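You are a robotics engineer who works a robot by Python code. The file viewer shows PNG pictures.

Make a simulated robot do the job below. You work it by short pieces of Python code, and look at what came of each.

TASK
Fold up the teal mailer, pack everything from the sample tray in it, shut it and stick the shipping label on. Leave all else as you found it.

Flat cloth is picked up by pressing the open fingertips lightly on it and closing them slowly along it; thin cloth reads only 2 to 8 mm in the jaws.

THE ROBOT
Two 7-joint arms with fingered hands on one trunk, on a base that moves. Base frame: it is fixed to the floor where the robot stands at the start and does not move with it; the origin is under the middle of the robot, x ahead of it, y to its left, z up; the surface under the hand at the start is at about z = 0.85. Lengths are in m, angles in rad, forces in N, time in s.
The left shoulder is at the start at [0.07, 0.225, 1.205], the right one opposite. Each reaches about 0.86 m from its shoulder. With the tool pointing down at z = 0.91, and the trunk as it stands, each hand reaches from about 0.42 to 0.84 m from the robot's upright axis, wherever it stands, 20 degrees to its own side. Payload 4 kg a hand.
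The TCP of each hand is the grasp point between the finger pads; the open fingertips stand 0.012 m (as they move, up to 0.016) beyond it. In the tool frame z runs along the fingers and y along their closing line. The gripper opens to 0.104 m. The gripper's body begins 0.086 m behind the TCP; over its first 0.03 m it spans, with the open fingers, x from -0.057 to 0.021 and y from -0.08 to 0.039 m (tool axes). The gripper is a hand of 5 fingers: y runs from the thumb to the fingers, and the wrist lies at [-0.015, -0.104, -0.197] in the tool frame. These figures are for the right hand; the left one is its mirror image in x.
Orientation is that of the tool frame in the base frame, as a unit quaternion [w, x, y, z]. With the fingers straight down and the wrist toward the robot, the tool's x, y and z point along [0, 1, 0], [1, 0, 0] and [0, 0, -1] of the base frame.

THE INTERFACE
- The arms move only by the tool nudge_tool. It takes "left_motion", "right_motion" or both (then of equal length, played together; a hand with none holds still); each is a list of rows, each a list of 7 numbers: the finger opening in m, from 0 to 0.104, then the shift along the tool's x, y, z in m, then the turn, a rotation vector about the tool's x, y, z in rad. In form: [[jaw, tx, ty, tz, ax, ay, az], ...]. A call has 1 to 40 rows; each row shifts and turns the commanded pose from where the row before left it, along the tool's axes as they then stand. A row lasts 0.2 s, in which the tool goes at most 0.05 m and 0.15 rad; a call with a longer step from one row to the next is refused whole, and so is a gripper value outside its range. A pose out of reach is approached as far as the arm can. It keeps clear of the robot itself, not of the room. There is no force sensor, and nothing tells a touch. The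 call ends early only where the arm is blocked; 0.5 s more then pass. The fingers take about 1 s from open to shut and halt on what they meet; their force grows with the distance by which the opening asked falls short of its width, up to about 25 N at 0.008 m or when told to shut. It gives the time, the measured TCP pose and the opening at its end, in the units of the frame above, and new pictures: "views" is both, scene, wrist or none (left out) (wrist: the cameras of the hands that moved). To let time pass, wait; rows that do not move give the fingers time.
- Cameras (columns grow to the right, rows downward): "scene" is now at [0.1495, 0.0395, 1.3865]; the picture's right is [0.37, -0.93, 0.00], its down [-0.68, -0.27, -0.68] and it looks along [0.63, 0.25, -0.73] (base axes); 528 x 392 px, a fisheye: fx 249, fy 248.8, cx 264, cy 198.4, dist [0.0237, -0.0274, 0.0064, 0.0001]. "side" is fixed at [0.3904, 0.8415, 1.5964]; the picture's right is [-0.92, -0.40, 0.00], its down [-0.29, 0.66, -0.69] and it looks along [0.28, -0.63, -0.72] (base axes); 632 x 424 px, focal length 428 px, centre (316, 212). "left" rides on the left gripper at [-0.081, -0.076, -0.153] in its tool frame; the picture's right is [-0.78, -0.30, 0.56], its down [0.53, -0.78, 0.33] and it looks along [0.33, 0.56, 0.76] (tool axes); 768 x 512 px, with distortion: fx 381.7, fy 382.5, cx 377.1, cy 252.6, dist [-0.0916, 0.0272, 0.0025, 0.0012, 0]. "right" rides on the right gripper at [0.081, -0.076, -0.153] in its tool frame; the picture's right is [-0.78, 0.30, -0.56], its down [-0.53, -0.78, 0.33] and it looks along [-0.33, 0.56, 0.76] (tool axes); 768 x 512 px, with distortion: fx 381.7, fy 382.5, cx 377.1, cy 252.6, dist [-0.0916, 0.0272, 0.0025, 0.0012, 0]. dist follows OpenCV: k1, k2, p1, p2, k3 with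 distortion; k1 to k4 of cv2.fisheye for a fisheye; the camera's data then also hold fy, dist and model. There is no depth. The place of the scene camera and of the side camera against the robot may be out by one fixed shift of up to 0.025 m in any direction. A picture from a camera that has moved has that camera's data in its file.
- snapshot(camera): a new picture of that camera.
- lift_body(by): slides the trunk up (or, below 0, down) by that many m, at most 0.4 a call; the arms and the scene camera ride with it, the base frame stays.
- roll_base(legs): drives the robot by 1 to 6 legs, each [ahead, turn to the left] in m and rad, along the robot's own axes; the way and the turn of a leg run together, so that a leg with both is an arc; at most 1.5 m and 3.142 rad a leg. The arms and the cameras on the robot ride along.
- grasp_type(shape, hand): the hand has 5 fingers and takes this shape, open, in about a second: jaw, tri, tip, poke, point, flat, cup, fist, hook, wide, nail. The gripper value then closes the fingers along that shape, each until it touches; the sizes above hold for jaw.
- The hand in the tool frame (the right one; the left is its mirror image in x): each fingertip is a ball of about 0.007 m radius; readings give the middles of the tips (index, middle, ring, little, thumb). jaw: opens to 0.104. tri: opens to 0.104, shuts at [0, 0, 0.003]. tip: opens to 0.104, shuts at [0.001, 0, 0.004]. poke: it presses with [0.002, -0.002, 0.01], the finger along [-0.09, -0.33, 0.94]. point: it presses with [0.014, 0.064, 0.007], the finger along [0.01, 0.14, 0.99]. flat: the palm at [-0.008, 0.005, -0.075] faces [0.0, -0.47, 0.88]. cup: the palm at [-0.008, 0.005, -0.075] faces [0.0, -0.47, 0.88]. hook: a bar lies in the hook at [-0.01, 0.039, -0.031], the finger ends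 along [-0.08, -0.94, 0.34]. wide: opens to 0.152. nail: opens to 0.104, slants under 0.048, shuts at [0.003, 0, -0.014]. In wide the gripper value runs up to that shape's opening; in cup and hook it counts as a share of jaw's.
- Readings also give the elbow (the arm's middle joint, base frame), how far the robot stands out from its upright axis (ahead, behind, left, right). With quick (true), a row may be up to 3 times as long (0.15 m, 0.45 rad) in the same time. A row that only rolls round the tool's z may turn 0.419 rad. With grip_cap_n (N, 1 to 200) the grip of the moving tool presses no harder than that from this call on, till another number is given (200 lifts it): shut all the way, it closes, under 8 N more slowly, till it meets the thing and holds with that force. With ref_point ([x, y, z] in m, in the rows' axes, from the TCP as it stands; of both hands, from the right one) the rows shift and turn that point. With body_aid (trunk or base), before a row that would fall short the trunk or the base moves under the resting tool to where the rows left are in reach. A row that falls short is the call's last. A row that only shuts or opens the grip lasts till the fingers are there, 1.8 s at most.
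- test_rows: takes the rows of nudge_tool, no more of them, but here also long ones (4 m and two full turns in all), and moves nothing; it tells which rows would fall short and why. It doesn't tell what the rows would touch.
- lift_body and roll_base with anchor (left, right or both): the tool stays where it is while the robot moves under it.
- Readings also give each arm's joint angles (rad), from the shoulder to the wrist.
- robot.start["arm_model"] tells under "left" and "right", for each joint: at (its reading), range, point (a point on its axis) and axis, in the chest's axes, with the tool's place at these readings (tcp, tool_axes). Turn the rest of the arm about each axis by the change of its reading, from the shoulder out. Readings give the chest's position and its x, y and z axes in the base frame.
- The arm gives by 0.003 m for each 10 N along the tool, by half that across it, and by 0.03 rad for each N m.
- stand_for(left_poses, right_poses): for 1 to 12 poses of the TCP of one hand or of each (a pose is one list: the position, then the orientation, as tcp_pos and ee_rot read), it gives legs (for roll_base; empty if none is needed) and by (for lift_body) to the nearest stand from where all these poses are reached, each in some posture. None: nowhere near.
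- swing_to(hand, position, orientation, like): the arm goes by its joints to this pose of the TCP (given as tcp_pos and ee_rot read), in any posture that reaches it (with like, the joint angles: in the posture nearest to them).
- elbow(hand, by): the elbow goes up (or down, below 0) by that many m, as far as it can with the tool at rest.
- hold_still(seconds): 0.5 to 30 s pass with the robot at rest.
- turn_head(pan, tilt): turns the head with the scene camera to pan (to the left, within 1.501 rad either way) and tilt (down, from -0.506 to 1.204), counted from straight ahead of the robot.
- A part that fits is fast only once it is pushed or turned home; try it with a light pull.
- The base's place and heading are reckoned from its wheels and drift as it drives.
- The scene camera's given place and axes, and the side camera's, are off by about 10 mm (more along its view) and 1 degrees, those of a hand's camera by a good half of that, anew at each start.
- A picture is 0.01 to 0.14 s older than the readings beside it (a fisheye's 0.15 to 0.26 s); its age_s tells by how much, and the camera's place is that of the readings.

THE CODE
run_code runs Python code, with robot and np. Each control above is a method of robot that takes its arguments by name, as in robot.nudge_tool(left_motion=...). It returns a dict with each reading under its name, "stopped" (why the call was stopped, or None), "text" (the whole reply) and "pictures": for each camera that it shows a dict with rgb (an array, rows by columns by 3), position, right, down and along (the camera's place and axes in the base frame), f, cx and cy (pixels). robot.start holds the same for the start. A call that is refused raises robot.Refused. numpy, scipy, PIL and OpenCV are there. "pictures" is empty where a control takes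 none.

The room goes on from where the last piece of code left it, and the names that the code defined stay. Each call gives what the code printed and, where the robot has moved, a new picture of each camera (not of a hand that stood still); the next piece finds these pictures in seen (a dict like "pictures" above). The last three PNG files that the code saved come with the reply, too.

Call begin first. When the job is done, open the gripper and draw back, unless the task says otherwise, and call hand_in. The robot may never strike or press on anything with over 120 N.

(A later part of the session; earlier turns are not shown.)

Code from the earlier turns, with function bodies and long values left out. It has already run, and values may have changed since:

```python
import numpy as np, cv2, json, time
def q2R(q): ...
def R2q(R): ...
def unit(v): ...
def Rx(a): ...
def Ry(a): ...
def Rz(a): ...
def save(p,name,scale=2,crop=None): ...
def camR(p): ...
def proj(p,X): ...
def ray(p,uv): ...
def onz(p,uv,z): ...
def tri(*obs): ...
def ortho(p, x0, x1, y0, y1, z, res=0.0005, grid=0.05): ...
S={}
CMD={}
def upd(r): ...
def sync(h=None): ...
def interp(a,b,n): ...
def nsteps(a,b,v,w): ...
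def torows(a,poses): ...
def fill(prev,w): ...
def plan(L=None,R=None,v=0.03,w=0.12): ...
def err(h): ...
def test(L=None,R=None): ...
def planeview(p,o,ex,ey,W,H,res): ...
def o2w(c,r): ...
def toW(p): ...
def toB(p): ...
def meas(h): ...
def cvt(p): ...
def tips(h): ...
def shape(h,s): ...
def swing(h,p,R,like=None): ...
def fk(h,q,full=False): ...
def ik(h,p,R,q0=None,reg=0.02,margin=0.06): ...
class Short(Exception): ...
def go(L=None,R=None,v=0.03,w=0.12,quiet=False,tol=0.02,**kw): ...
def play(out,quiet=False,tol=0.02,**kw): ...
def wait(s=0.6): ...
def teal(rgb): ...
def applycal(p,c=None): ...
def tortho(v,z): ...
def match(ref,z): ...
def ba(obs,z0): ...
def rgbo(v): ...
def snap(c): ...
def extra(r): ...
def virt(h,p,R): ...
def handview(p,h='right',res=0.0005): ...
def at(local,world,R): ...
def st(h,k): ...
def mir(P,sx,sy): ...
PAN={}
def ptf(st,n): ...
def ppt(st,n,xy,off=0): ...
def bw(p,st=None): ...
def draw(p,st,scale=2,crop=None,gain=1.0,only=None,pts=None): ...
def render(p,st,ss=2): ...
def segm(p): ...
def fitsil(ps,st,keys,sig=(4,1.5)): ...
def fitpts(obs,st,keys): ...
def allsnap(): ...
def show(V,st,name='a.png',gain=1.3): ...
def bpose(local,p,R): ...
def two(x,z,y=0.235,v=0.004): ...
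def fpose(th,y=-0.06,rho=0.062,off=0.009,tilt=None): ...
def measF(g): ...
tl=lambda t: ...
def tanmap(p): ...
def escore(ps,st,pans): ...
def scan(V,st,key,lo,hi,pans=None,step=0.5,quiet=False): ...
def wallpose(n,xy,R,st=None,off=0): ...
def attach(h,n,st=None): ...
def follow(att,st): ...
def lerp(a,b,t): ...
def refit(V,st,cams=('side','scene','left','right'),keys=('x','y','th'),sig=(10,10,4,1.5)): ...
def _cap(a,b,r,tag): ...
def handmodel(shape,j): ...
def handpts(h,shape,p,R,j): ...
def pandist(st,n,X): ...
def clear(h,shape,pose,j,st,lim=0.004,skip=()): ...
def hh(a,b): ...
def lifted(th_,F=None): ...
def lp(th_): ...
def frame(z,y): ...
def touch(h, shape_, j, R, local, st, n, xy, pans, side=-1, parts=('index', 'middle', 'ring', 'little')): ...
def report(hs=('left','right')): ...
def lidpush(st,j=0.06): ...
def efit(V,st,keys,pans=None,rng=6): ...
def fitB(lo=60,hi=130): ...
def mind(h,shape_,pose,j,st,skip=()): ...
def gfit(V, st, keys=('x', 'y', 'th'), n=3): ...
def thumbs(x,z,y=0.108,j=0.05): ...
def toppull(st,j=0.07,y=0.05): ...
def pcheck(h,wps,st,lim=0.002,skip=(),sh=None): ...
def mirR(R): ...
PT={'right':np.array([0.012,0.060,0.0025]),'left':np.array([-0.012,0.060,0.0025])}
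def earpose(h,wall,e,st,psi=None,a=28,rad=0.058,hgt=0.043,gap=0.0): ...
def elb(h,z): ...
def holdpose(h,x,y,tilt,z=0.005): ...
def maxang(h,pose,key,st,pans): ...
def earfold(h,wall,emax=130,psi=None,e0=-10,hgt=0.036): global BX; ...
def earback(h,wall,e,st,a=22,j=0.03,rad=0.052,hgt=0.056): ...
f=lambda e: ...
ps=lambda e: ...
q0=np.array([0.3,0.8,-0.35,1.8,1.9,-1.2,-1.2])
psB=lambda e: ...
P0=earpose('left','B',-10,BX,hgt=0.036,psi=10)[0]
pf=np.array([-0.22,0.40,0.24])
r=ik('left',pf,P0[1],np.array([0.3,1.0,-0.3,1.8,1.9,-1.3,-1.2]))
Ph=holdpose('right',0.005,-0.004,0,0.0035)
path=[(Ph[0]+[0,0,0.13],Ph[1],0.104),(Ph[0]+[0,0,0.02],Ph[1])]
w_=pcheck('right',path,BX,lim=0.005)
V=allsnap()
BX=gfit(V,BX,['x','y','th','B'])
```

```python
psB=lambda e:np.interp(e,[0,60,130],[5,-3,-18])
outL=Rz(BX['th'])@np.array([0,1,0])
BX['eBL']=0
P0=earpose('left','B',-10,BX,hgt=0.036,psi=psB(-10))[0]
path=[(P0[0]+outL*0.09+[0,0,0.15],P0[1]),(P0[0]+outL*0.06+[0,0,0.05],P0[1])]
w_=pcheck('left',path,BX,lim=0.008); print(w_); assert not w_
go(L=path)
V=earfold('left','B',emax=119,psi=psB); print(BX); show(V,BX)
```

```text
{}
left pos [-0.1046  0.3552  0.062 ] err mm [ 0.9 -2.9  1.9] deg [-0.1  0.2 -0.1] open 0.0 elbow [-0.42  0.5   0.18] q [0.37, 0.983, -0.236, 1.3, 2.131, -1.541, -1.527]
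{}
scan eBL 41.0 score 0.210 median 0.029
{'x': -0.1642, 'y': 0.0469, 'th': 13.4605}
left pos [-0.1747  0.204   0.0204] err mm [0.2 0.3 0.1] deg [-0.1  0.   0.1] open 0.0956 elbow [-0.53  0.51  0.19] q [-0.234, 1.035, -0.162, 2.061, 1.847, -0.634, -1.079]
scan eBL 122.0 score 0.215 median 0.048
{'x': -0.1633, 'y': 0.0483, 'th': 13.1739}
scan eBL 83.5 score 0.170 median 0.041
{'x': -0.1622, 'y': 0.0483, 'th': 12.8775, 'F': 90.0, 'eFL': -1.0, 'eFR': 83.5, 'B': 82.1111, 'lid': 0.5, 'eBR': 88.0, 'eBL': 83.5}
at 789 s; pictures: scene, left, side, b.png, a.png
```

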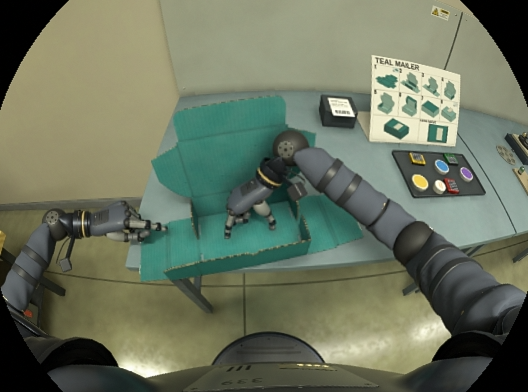

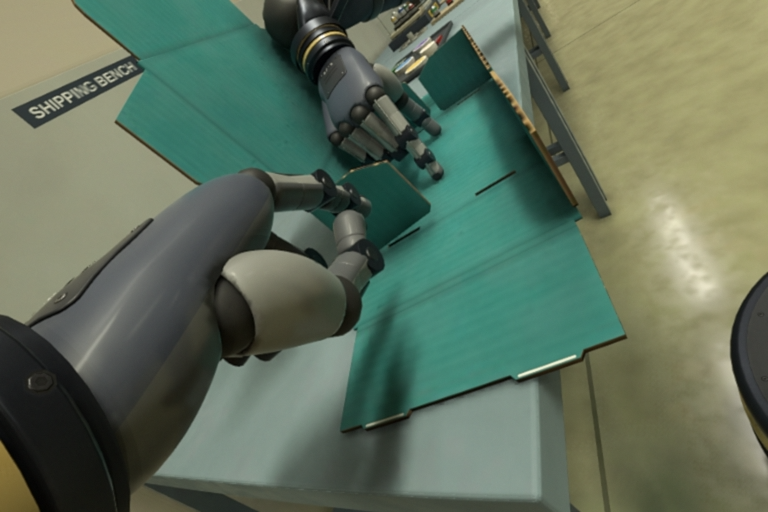

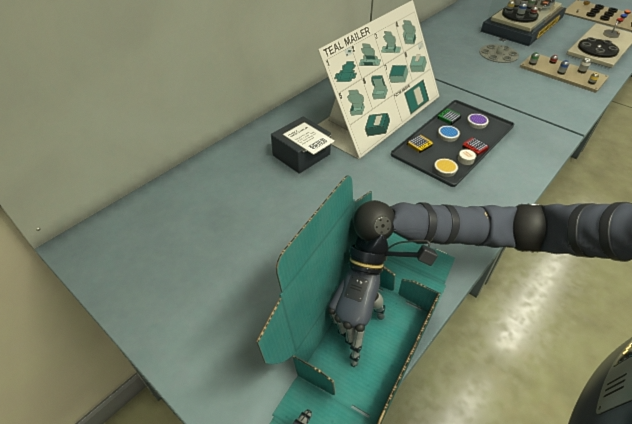

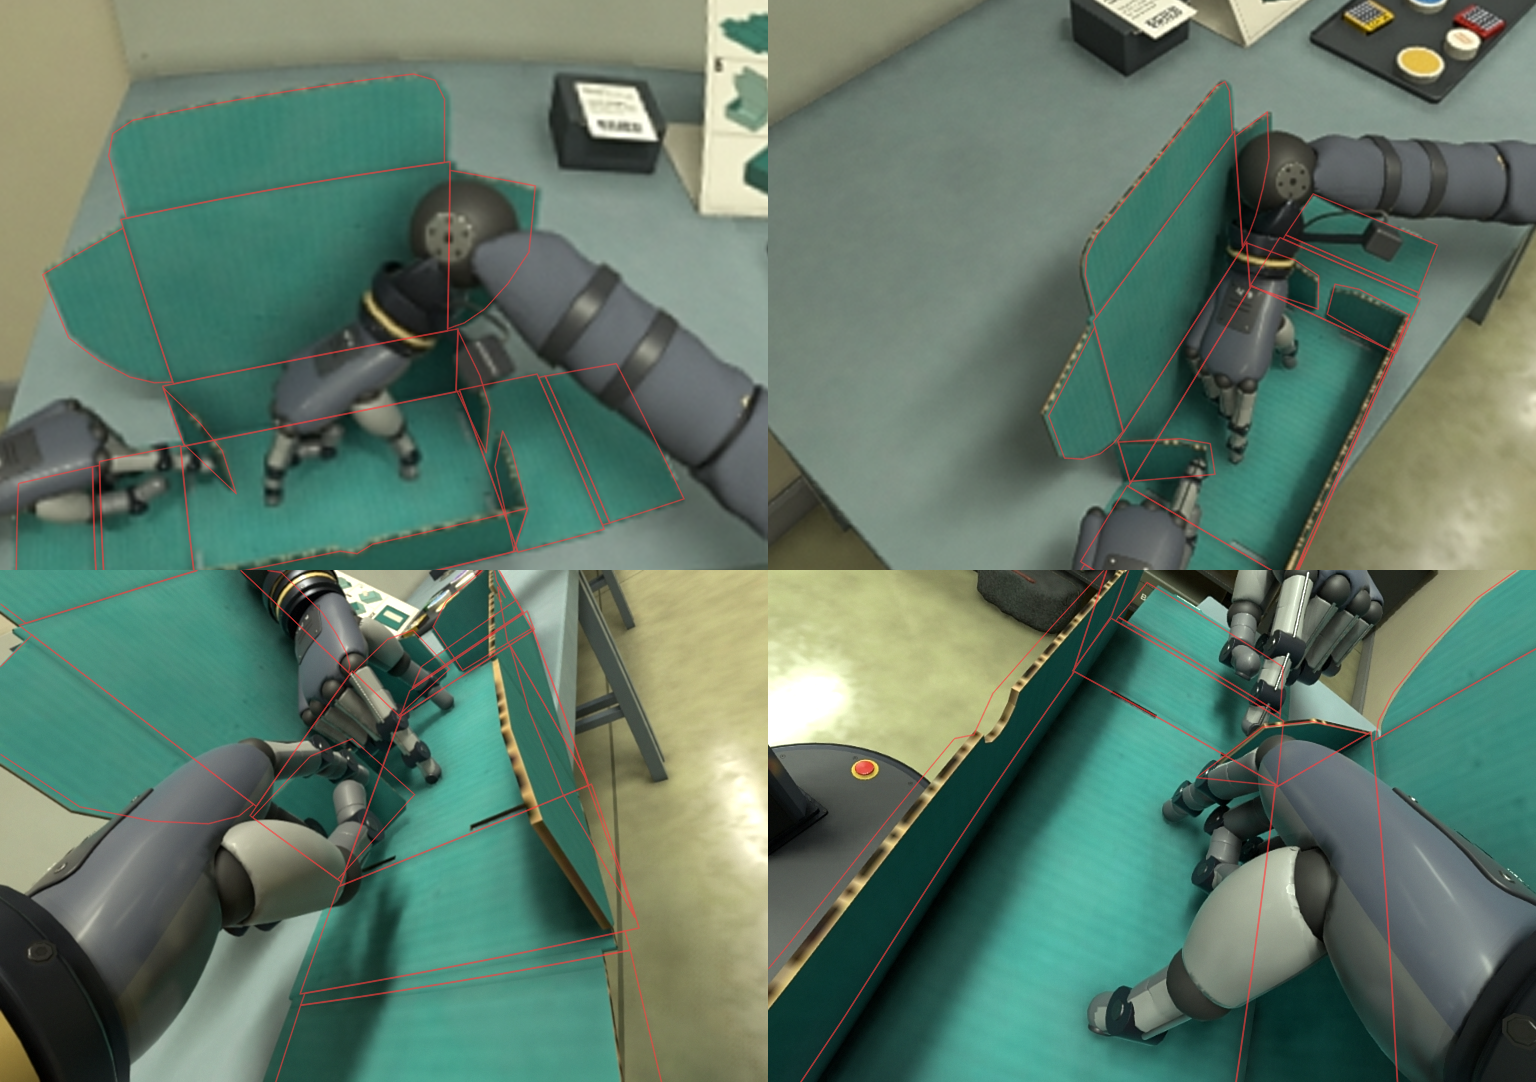

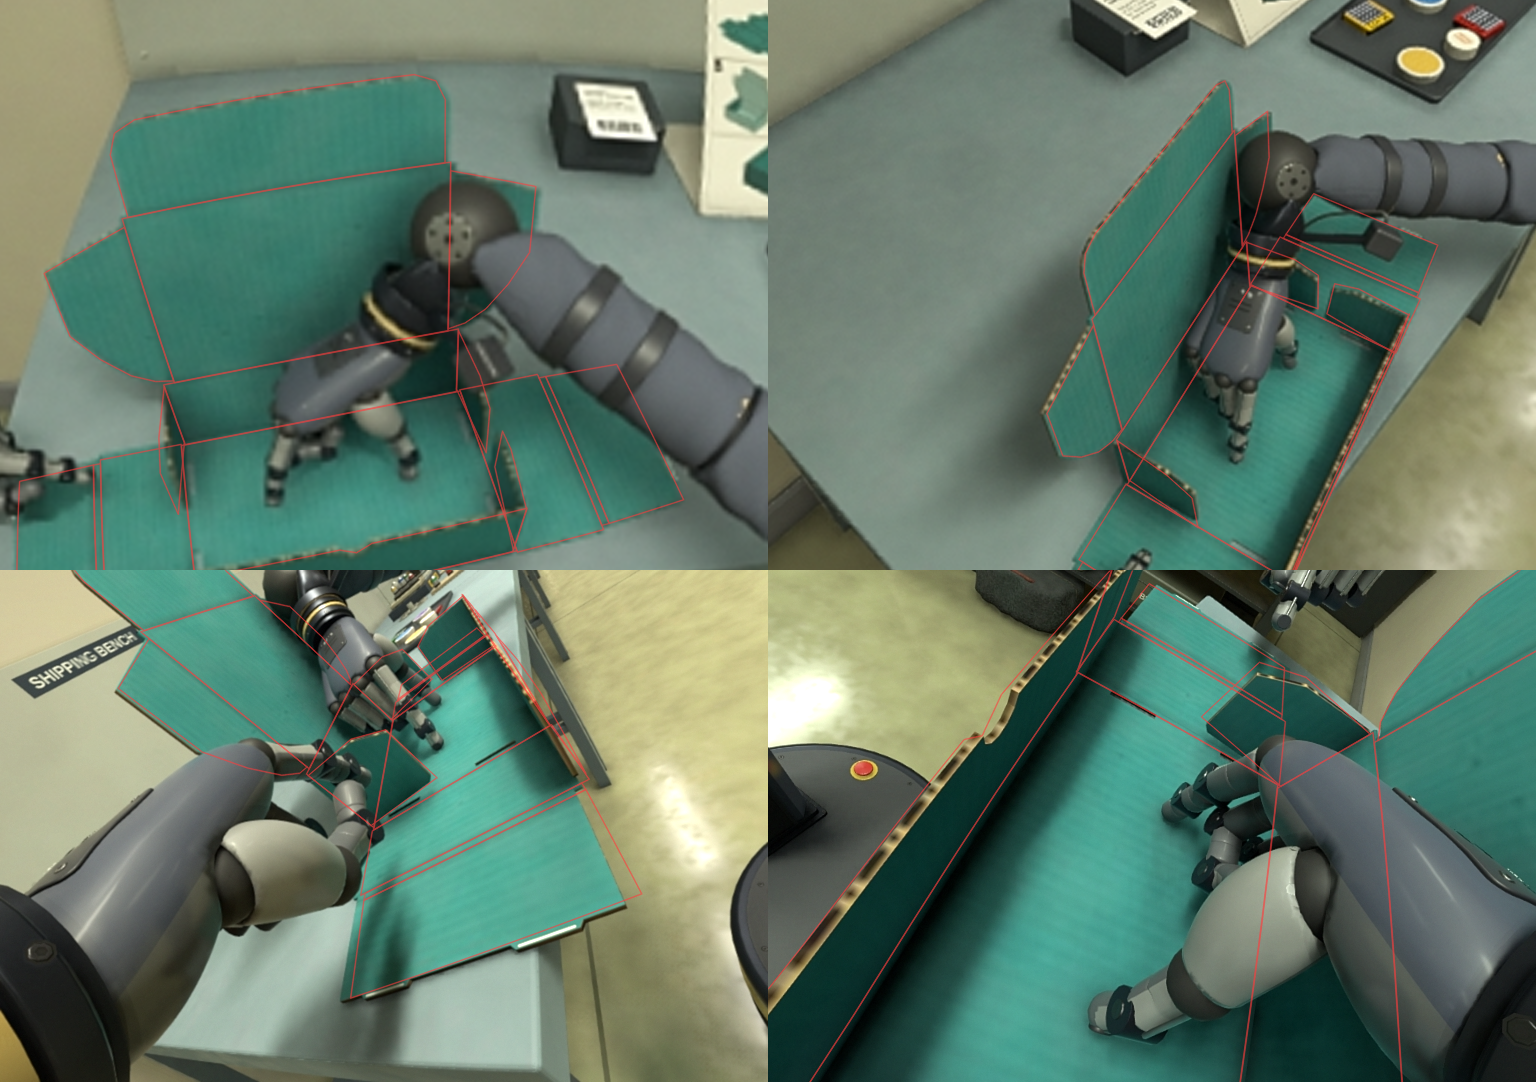

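```python
BX=gfit(V,dict(BX,x=-0.16,y=0.0505,th=12.5,B=83.5),['x','y','th','B']); 
for k,lo,hi in (('F',75,105),('eFR',70,110),('eBR',70,110),('eBL',70,110)): scan(V,BX,k,lo,hi)
print(BX); show(V,BX)
```

```text
scan F 90.0 score 0.277 median 0.029
scan eFR 89.5 score 0.122 median 0.064
scan eBR 88.0 score 0.098 median 0.049
scan eBL 89.5 score 0.283 median 0.051
{'x': -0.1597, 'y': 0.0505, 'th': 12.5324, 'F': 90.0, 'eFL': -1.0, 'eFR': 89.5, 'B': 83.4923, 'lid': 0.5, 'eBR': 88.0, 'eBL': 89.5}
at 789 s; pictures: a.png
```

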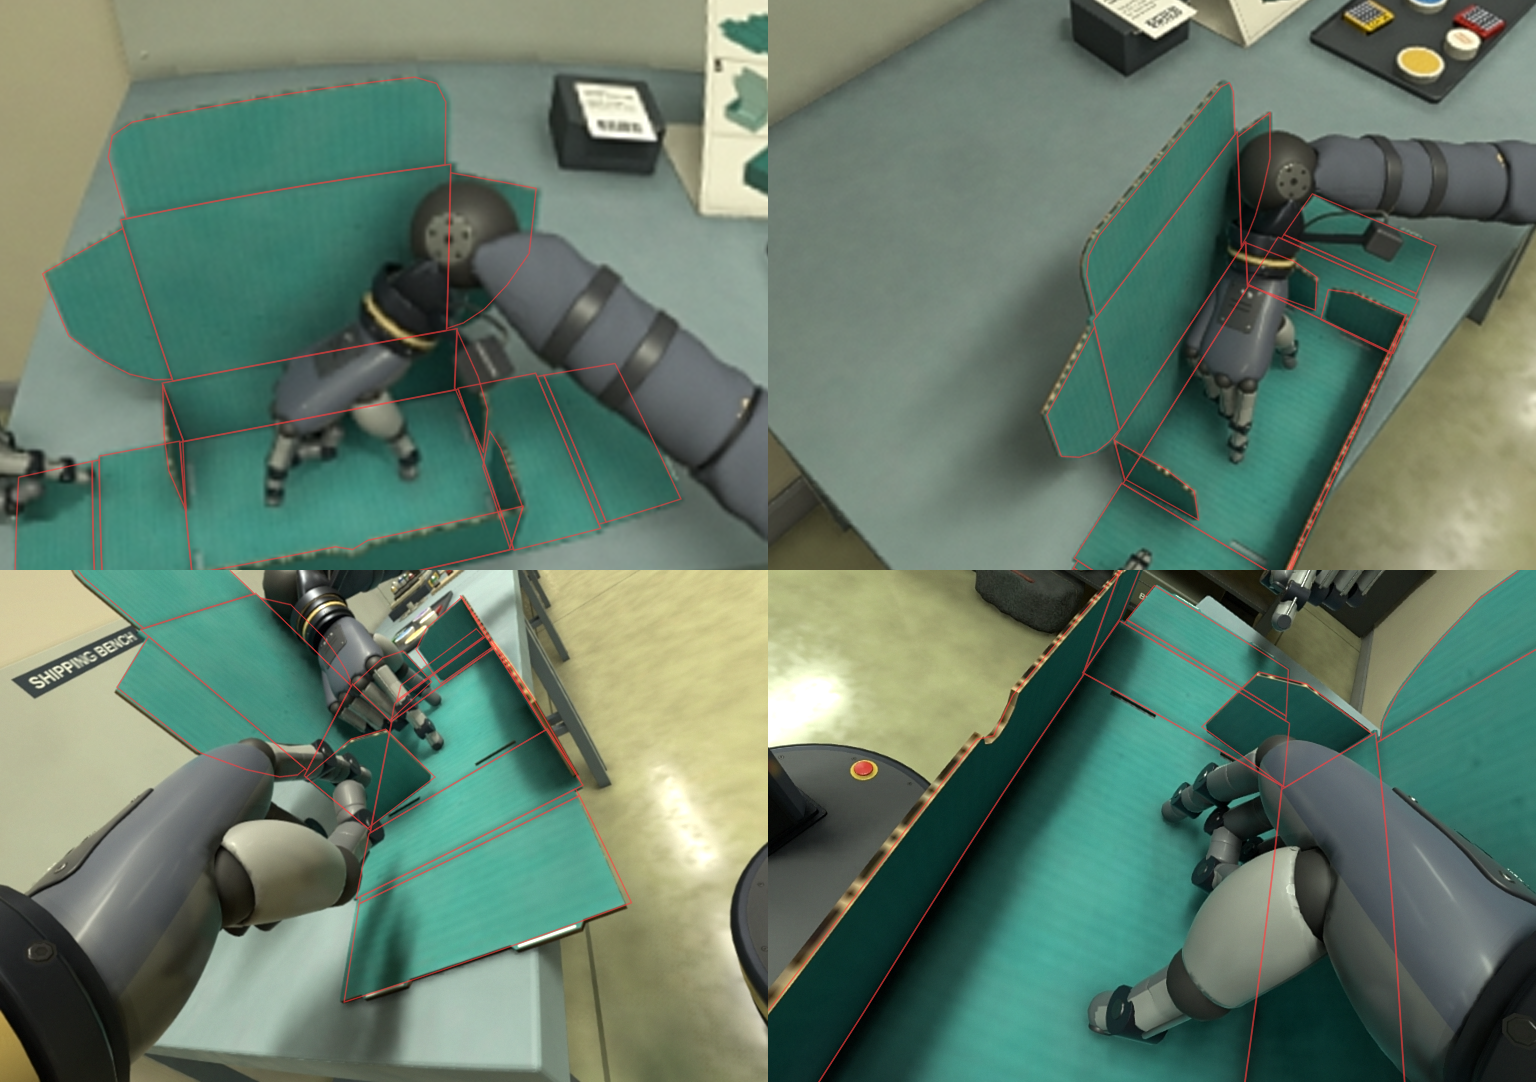

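```python
go(R=[holdpose('right',0.005,-0.004,t,0.0035) for t in (6,0)],w=0.05,quiet=True)
Ph=holdpose('right',-0.04,-0.004,-2,0.0035)
go(R=[(CMD['right'][0]+[0,0,0.022],None)],v=0.01,quiet=True)
go(R=[(Ph[0]+[0,0,0.022],Ph[1])],L=[(CMD['left'][0]+outL*0.04+[0,0,0.03],None)],quiet=True); go(R=[Ph],v=0.008,quiet=True)
go(R=[holdpose('right',-0.04,-0.004,t,0.0035) for t in (-8,-14,-19)],w=0.04); wait()
V=allsnap(); BX=gfit(V,dict(BX,F=84),['x','y','th','B']); scan(V,BX,'F',70,100); print(BX); show(V,BX)
for e in (-10,0,30,60,90,110,122):
    P,s2=earpose('left','F',e,BX,hgt=0.036)
    print(e,clear('left','point',P,0.096,s2,0.006),hh(('point',)+P+(0.096,),('tip',)+tuple(meas('right')[:2])+(0.087,)))
```

```text
right pos [-0.2005  0.0399  0.0113] err mm [-1.8  2.1  5.4] deg [-0.2 -0.1 -0.4] open 0.0929 elbow [-0.33 -0.35  0.11] q [0.604, 0.435, -1.052, 2.077, 0.876, -1.215, -0.649]
scan F 81.5 score 0.193 median 0.020
{'x': -0.1601, 'y': 0.0505, 'th': 12.3912, 'F': 81.5, 'eFL': -1.0, 'eFR': 89.5, 'B': 83.4441, 'lid': 0.5, 'eBR': 88.0, 'eBL': 89.5}
-10 ['index-eFL -1', 'indextip-eFL -0'] indextip/index 120
0 ['index-eFL 1', 'indextip-eFL -0'] indextip/index 119
30 ['index-eFL 3', 'indextip-eFL -1'] indextip/index 111
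60 ['index-eFL 5', 'indextip-eFL -1'] indextip/index 94
90 ['indextip-eFL -1'] indextip/index 70
110 ['indextip-eFL -1'] indextip/index 52
122 ['indextip-eFL -1', 'little-eBL 4', 'ring-eBL 3'] indextip/index 40
at 799 s; pictures: scene, right, left, side, a.png
```

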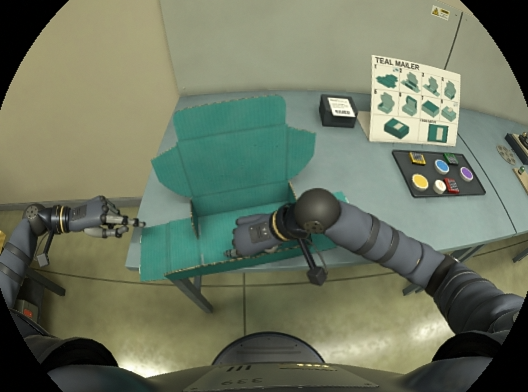

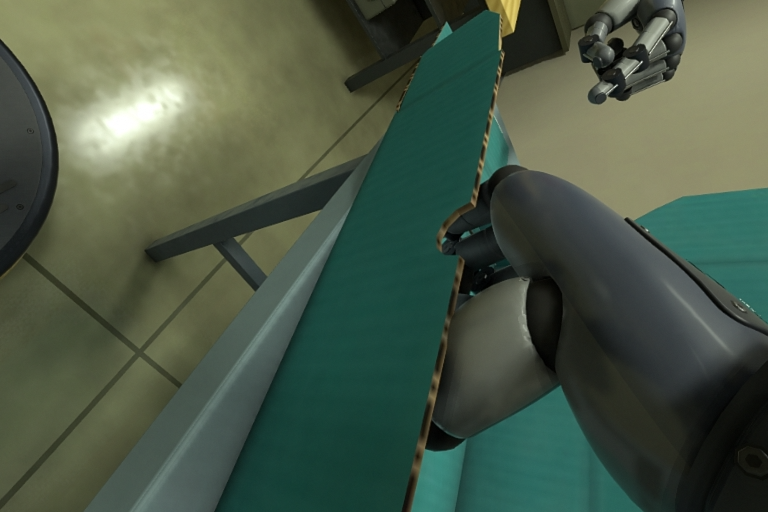

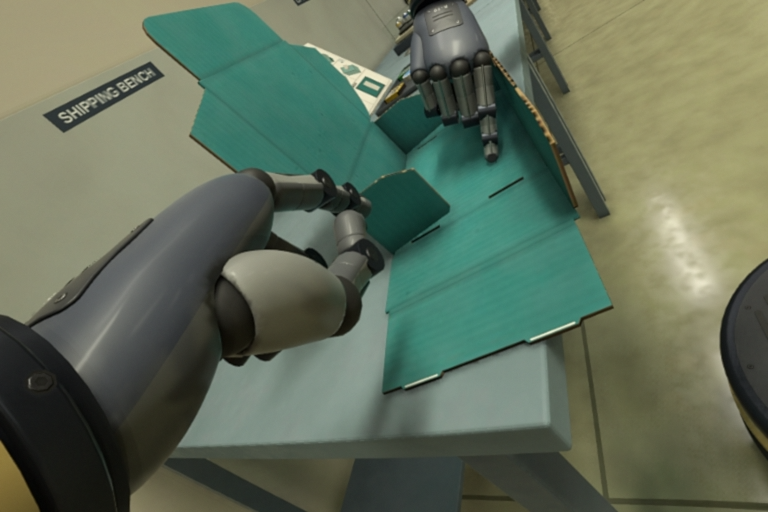

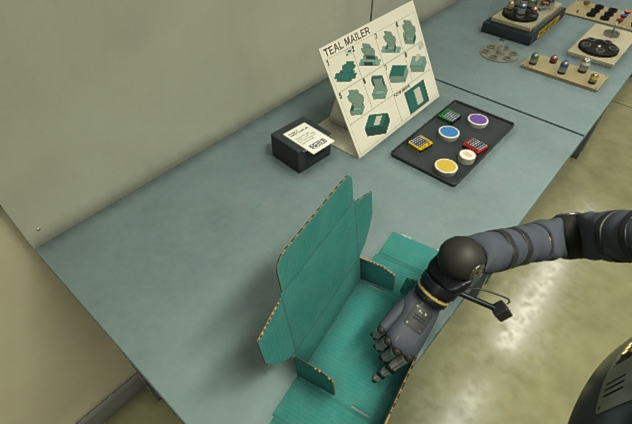

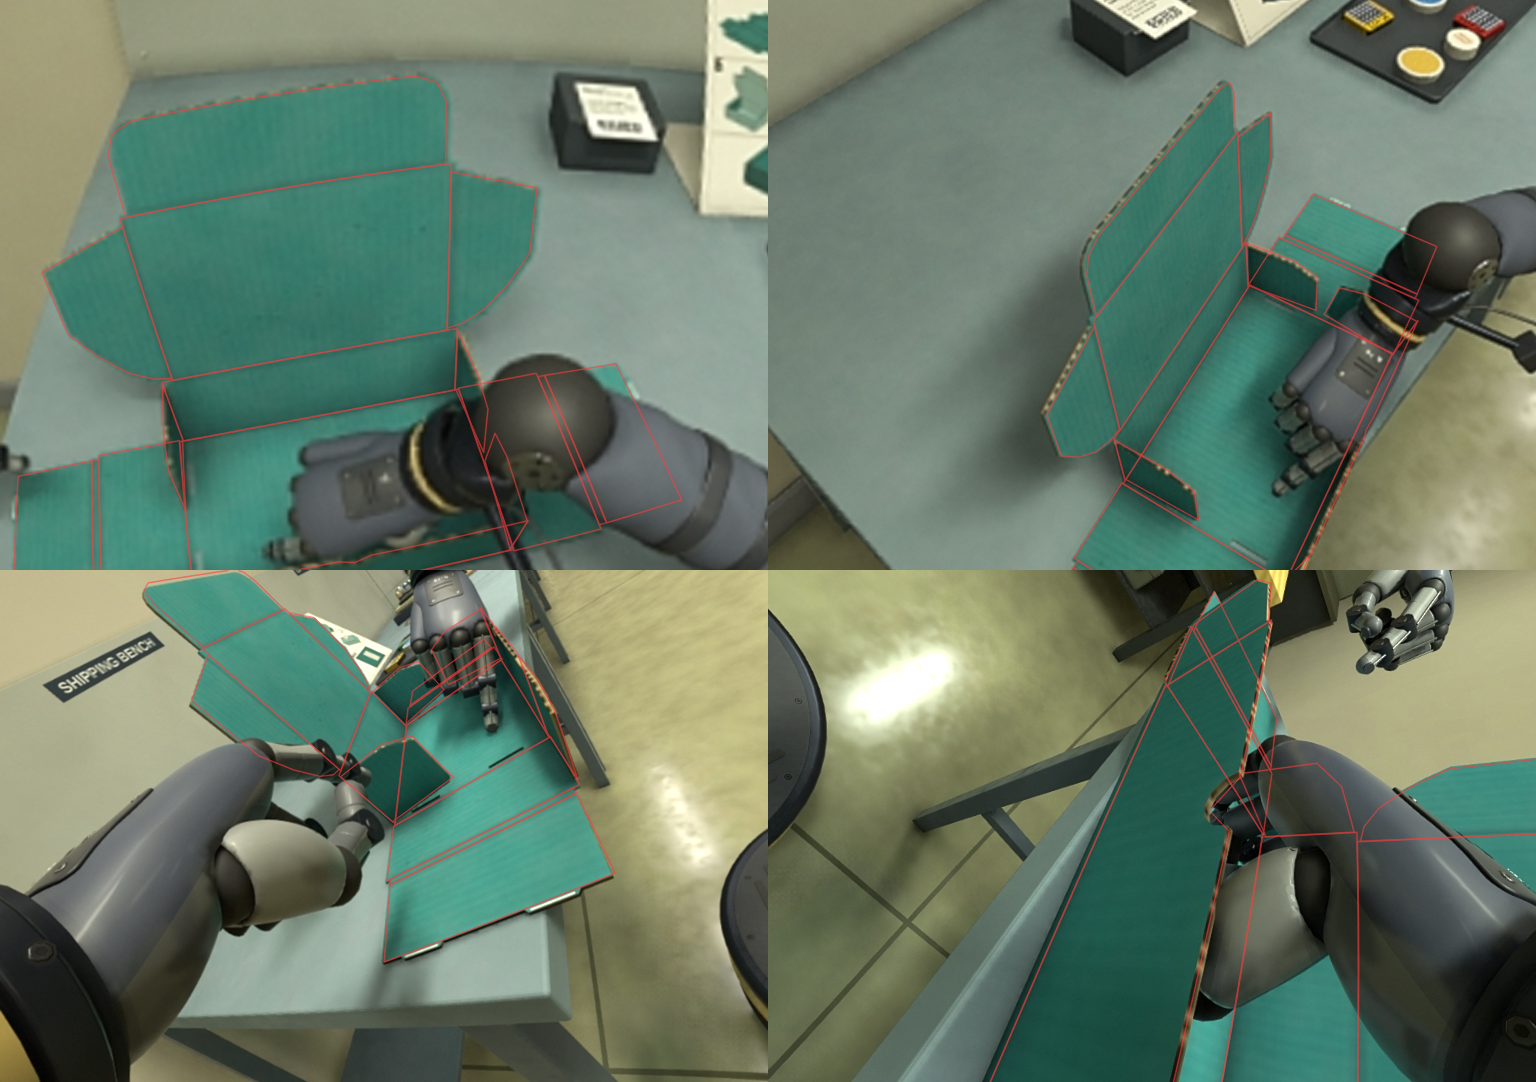

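```python
psF=lambda e:np.interp(e,[0,60,130],[-15,-10,0])
for e in (110,122):
    P,s2=earpose('left','F',e,BX,hgt=0.036,psi=psF(e)); print(e,clear('left','point',P,0.096,s2,0.008))
P0=earpose('left','F',-10,BX,hgt=0.036,psi=psF(-10))[0]
path=[(P0[0]+outL*0.08+[0,0,0.07],P0[1]),(P0[0]+outL*0.06+[0,0,0.05],P0[1])]
w_=pcheck('left',path,BX,lim=0.008); print(w_); assert not w_
go(L=path)
V=earfold('left','F',emax=119,psi=psF); print(BX); show(V,BX)
```

```text
110 ['index-eFL 6', 'indextip-eFL -1']
122 ['index-eFL 5', 'indextip-eFL -0']
{}
left pos [-0.3255  0.3115  0.0619] err mm [-0.1 -0.4  2.1] deg [ 0.1  0.2 -0.2] open 0.0 elbow [-0.7   0.42  0.17] q [-0.841, 0.574, 0.785, 2.199, 1.991, -1.328, -1.325]
{}
scan eFL 47.0 score 0.160 median 0.056
{'x': -0.1601, 'y': 0.0505, 'th': 12.3919}
left pos [-0.2129  0.1972  0.0205] err mm [-1.   0.4 -0.3] deg [-0.1  0.   0. ] open 0.0962 elbow [-0.54  0.44  0.11] q [-0.22, 0.684, 0.093, 2.025, 1.724, -1.237, -1.178]
scan eFL 121.0 score 0.160 median 0.076
{'x': -0.1603, 'y': 0.0504, 'th': 12.3886}
scan eFL 89.5 score 0.159 median 0.059
{'x': -0.1601, 'y': 0.0504, 'th': 12.3925, 'F': 81.5, 'eFL': 89.5, 'eFR': 89.5, 'B': 83.4441, 'lid': 0.5, 'eBR': 88.0, 'eBL': 89.5}
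at 820 s; pictures: scene, left, side, b.png, a.png
```

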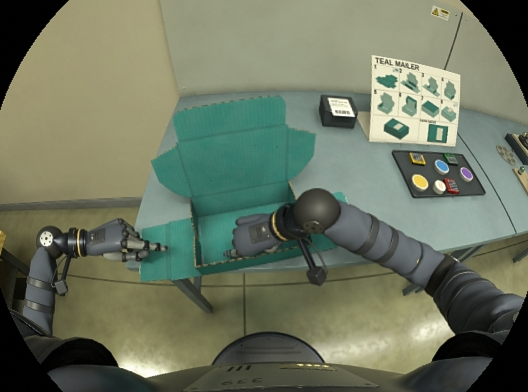

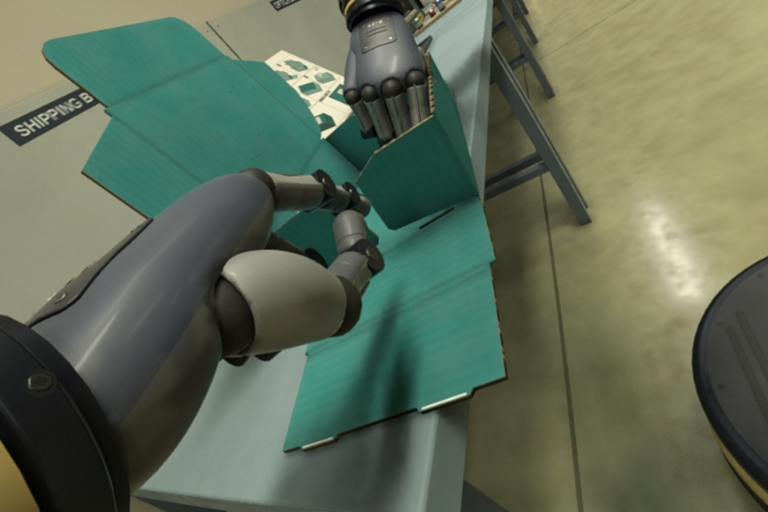

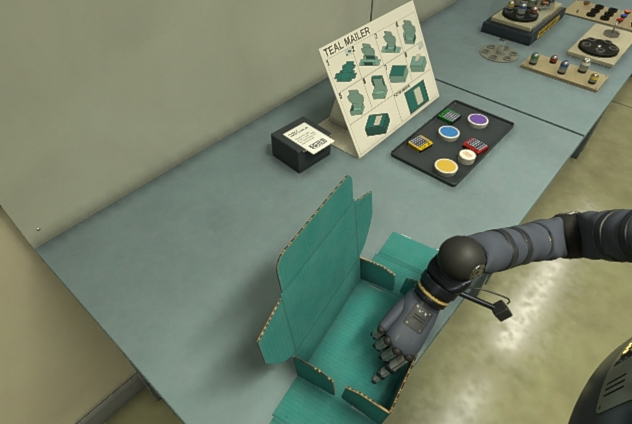

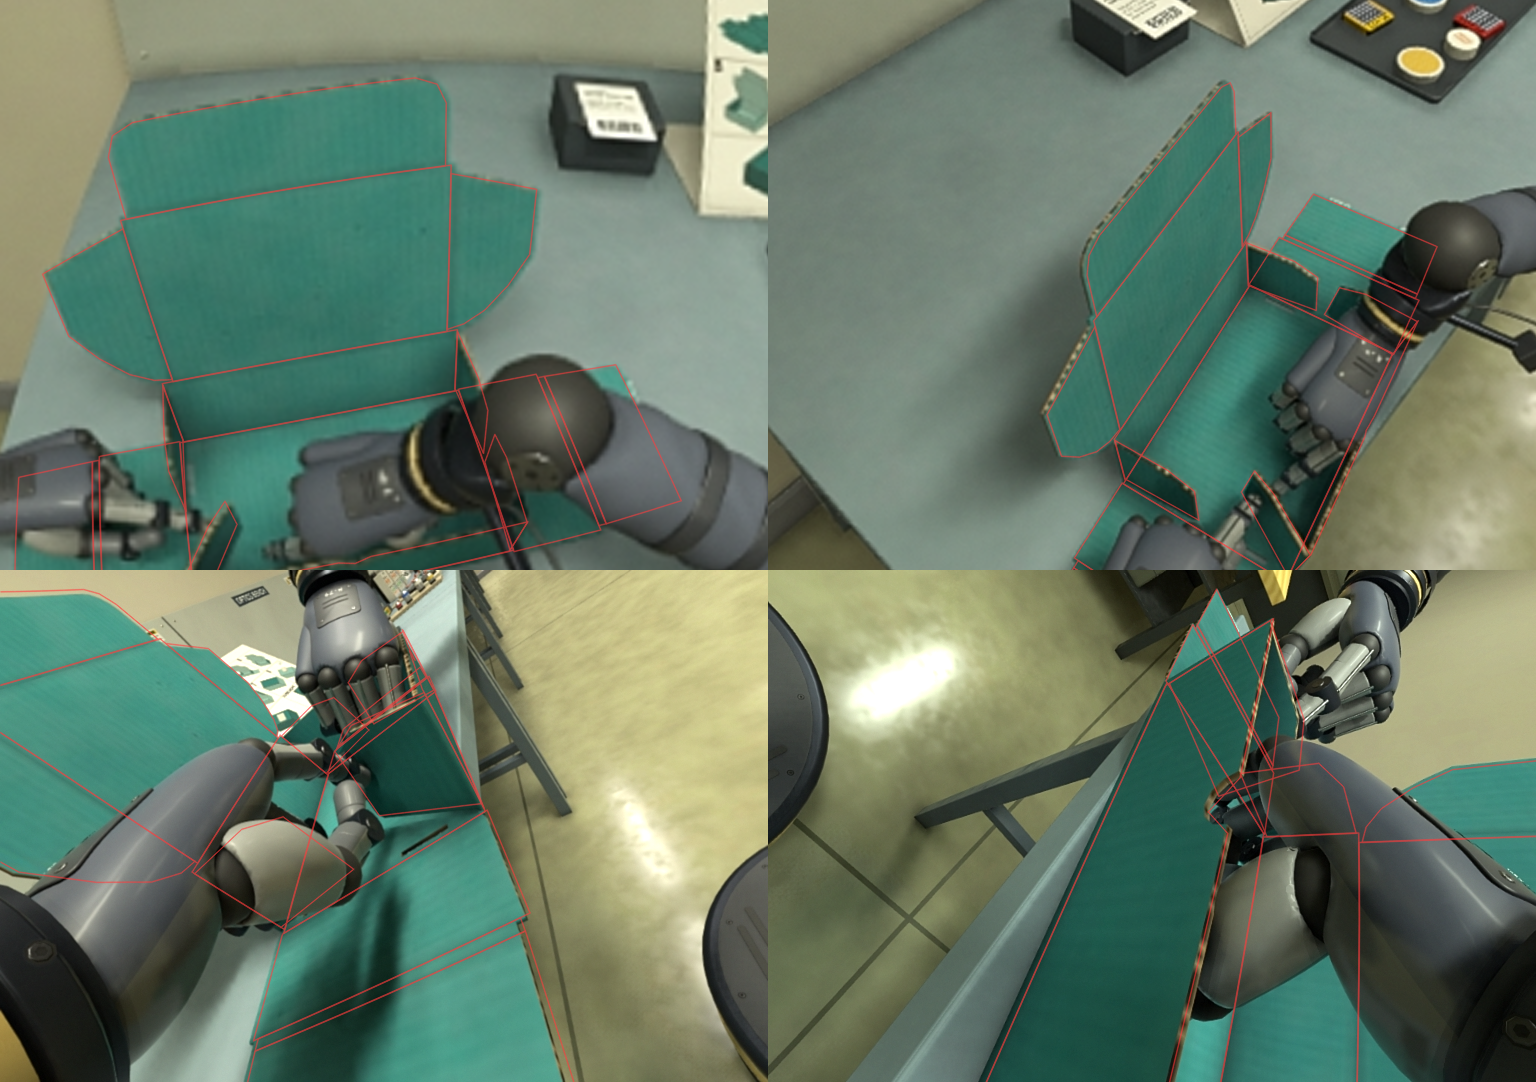

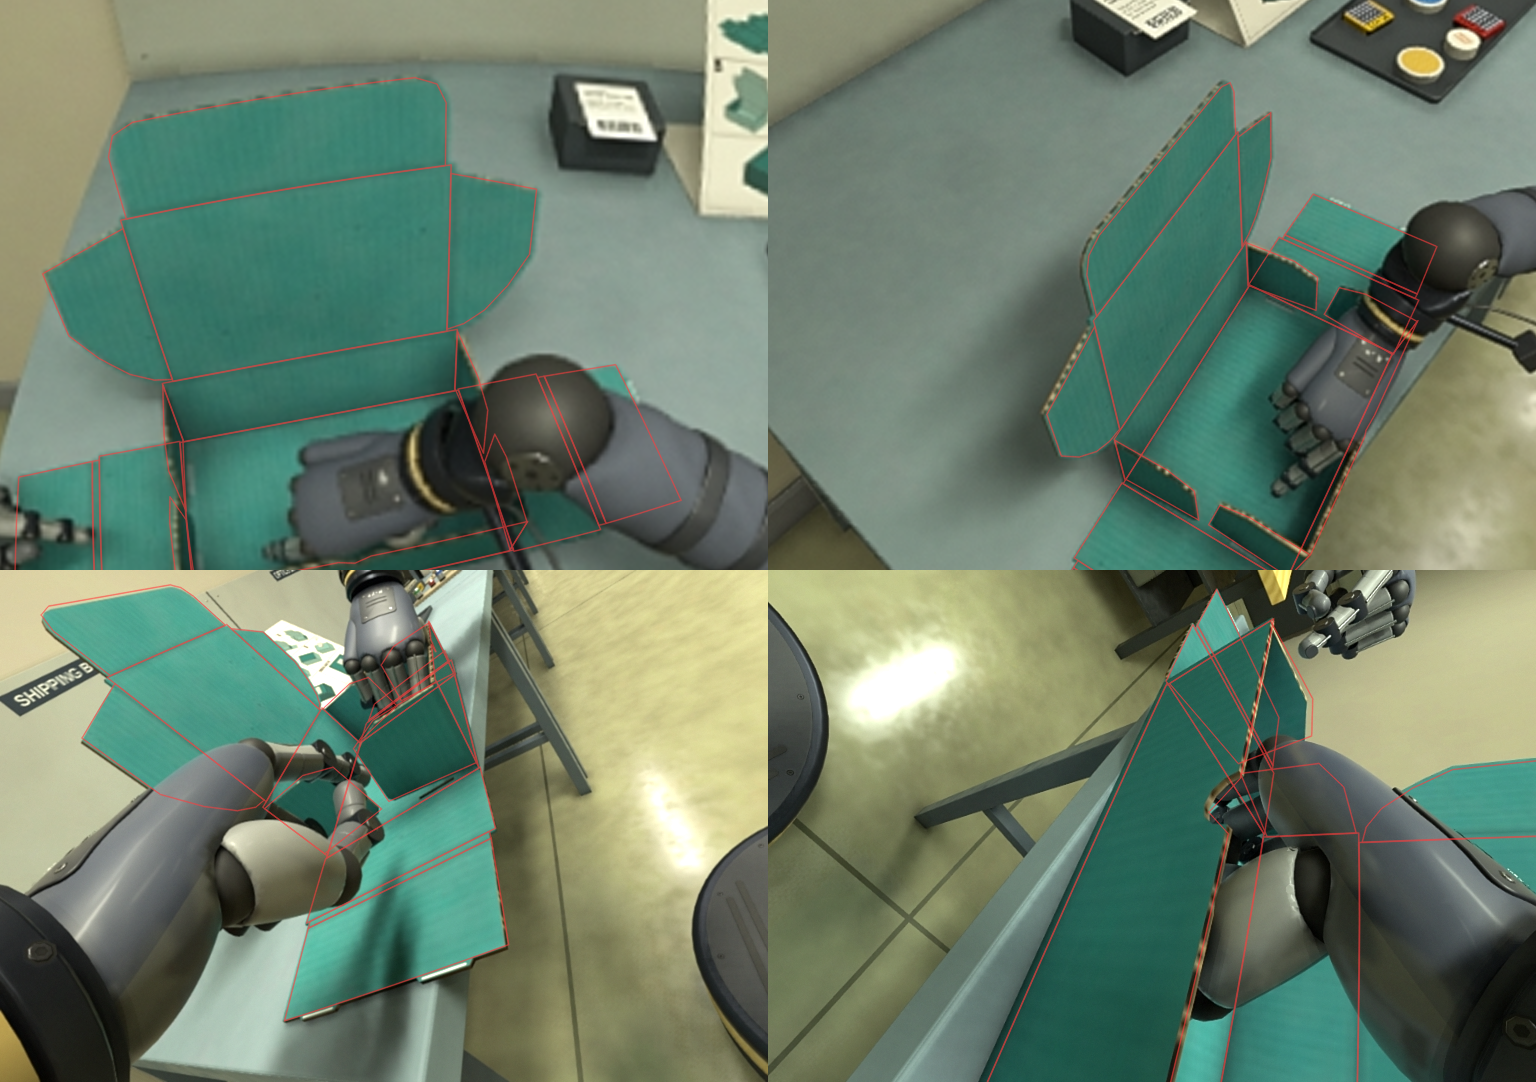

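```python
st0=dict(BX,F=89)
for y in (-0.02,-0.03,-0.04):
    P=holdpose('right',-0.012,y,0,0.0035)
    o=set()
    for s_,i_ in ((45,0),(90,0),(90,15),(90,30),(90,45),(90,60)):
        o|=set(clear('right','tip',P,0.09,dict(st0,oL=90,sL=s_,iL=i_),0.015,skip=('base',)))
    print(y,o)
print(PAN['iL'] if 'iL' in PAN else PAN.keys())
print(PAN['oL']); print(PAN['sL']); print(PAN['eFL'])
def wingpt(h,th,st,x=-0.062,y=0.255,gap=0.0,pitch=0,yaw=0):
    K='L' if h=='left' else 'R'; s=1 if h=='left' else -1
    s2=dict(st,**{'o'+K:th})
    R=Rz(-yaw)@Rx(-pitch)@frame([0,1,0],[1,0,0])
    if h=='left': R=mirR(R)
    R=Rz(st['th'])@R
    return (at(PT[h],ppt(s2,'i'+K,(x,s*y),-0.0095-gap),R),R),s2
q=np.array(S['left_joint angles'])
for th,gap in ((0,0.015),(0,0),(20,0),(45,0),(70,0),(90,0)):
    P,s2=wingpt('left',th,st0,gap=gap)
    r=ik('left',P[0],P[1],q); q=r[0]
    print(th,P[0],np.round(r[0],2),round(r[1],4),clear('left','point',P,0.096,s2,0.006))
print(P[1])
```

```text
-0.02 {'index-table 4', 'thumbtip-table -5', 'indextip-table -5', 'thumb-table 10'}
-0.03 {'index-table 4', 'thumbtip-table -5', 'indextip-table -5', 'thumb-table 10'}
-0.04 {'index-table 4', 'thumbtip-table -5', 'indextip-table -5', 'thumb-table 10'}
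('sL', (0, 0.2032), (1, 0, 0), [(-0.076, 0.2032), (-0.0735, 0.2742), (0.0735, 0.2742), (0.076, 0.2032)])
('base', (0, 0.1232), (1, 0, 0), [(-0.08, 0.1232), (-0.08, 0.1967), (0.08, 0.1967), (0.08, 0.1232)])
('oL', (0, 0.1967), (1, 0, 0), [(-0.076, 0.1967), (-0.076, 0.2032), (0.076, 0.2032), (0.076, 0.1967)])
('F', (0, 0.1198), (1, 0, 0), [(-0.082, 0.1198), (-0.082, 0.195), (-0.135, 0.195), (-0.147, 0.171), (-0.15, 0.1198)])
0 [-0.3345  0.2757 -0.0335] [-0.79  0.33  0.38  1.66  2.42 -1.15 -0.59] 0.0 []
0 [-0.3345  0.2757 -0.0185] [-0.82  0.33  0.39  1.72  2.42 -1.13 -0.56] 0.0 ['index-iL -1', 'indextip-iL 0']
20 [-0.3335  0.2711  0.0272] [-0.9   0.35  0.44  1.89  2.43 -1.06 -0.48] 0.0 ['index-iL 3', 'indextip-iL 1']
45 [-0.3277  0.2446  0.0775] [-0.99  0.35  0.46  2.11  2.41 -0.93 -0.38] 0.0 ['indextip-iL 1']
70 [-0.3178  0.1997  0.1116] [-1.02  0.35  0.39  2.29  2.33 -0.76 -0.31] 0.0 ['indextip-iL 1']
90 [-0.3083  0.1563  0.1228] [-0.99  0.37  0.25  2.39  2.21 -0.61 -0.27] 0.0 ['indextip-iL 1']
[[ 0.      0.9767  0.2146]
 [ 0.      0.2146 -0.9767]
 [-1.      0.      0.    ]]
at 820 s; pictures: none, as the robot has not moved
```

```python
go(R=[holdpose('right',-0.04,-0.004,t,0.0035) for t in (-12,-6,0)],w=0.05,quiet=True)
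go(R=[(CMD['right'][0]+[0,0,0.025],None)],L=[(CMD['left'][0]+outL*0.02+[0,0,0.01],None)],v=0.01,quiet=True)
go(L=[(CMD['left'][0]+outL*0.08+[0,0,0.04],None)],quiet=True)
r=robot.roll_base(legs=[[-0.08,0]],anchor='right'); print(r['stopped']); upd(r); sync()
Ph=holdpose('right',-0.015,-0.02,0,0.0035)
go(R=[(Ph[0]+[0,0,0.022],Ph[1])]); go(R=[Ph],v=0.008); wait()
V=allsnap(); BX=gfit(V,dict(BX,F=89),['x','y','th','B']); 
for k,lo,hi in (('F',75,105),('eFR',70,110),('eBR',70,110),('eBL',70,110),('eFL',70,110)): scan(V,BX,k,lo,hi)
print(BX); show(V,BX)
```

```text
None
right pos [-0.1691  0.0274  0.0289] err mm [ 1.3 -0.3  0.9] deg [0.1 0.  0.4] open 0.0895 elbow [-0.34 -0.29  0.16] q [0.883, 0.255, -0.932, 1.459, 1.342, -1.428, -0.89]
right pos [-0.17    0.0295  0.01  ] err mm [0.5 1.8 4. ] deg [ 0.2 -0.2  0.2] open 0.0894 elbow [-0.34 -0.29  0.15] q [0.855, 0.25, -0.942, 1.431, 1.323, -1.396, -0.922]
scan F 89.5 score 0.501 median 0.050
scan eFR 90.5 score 0.115 median 0.077
scan eBR 87.5 score 0.061 median 0.034
scan eBL 89.0 score 0.200 median 0.039
scan eFL 88.5 score 0.155 median 0.104
{'x': -0.1597, 'y': 0.0504, 'th': 12.4748, 'F': 89.5, 'eFL': 88.5, 'eFR': 90.5, 'B': 83.5061, 'lid': 0.5, 'eBR': 87.5, 'eBL': 89.0}
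at 831 s; pictures: scene, right, left, side, a.png
```

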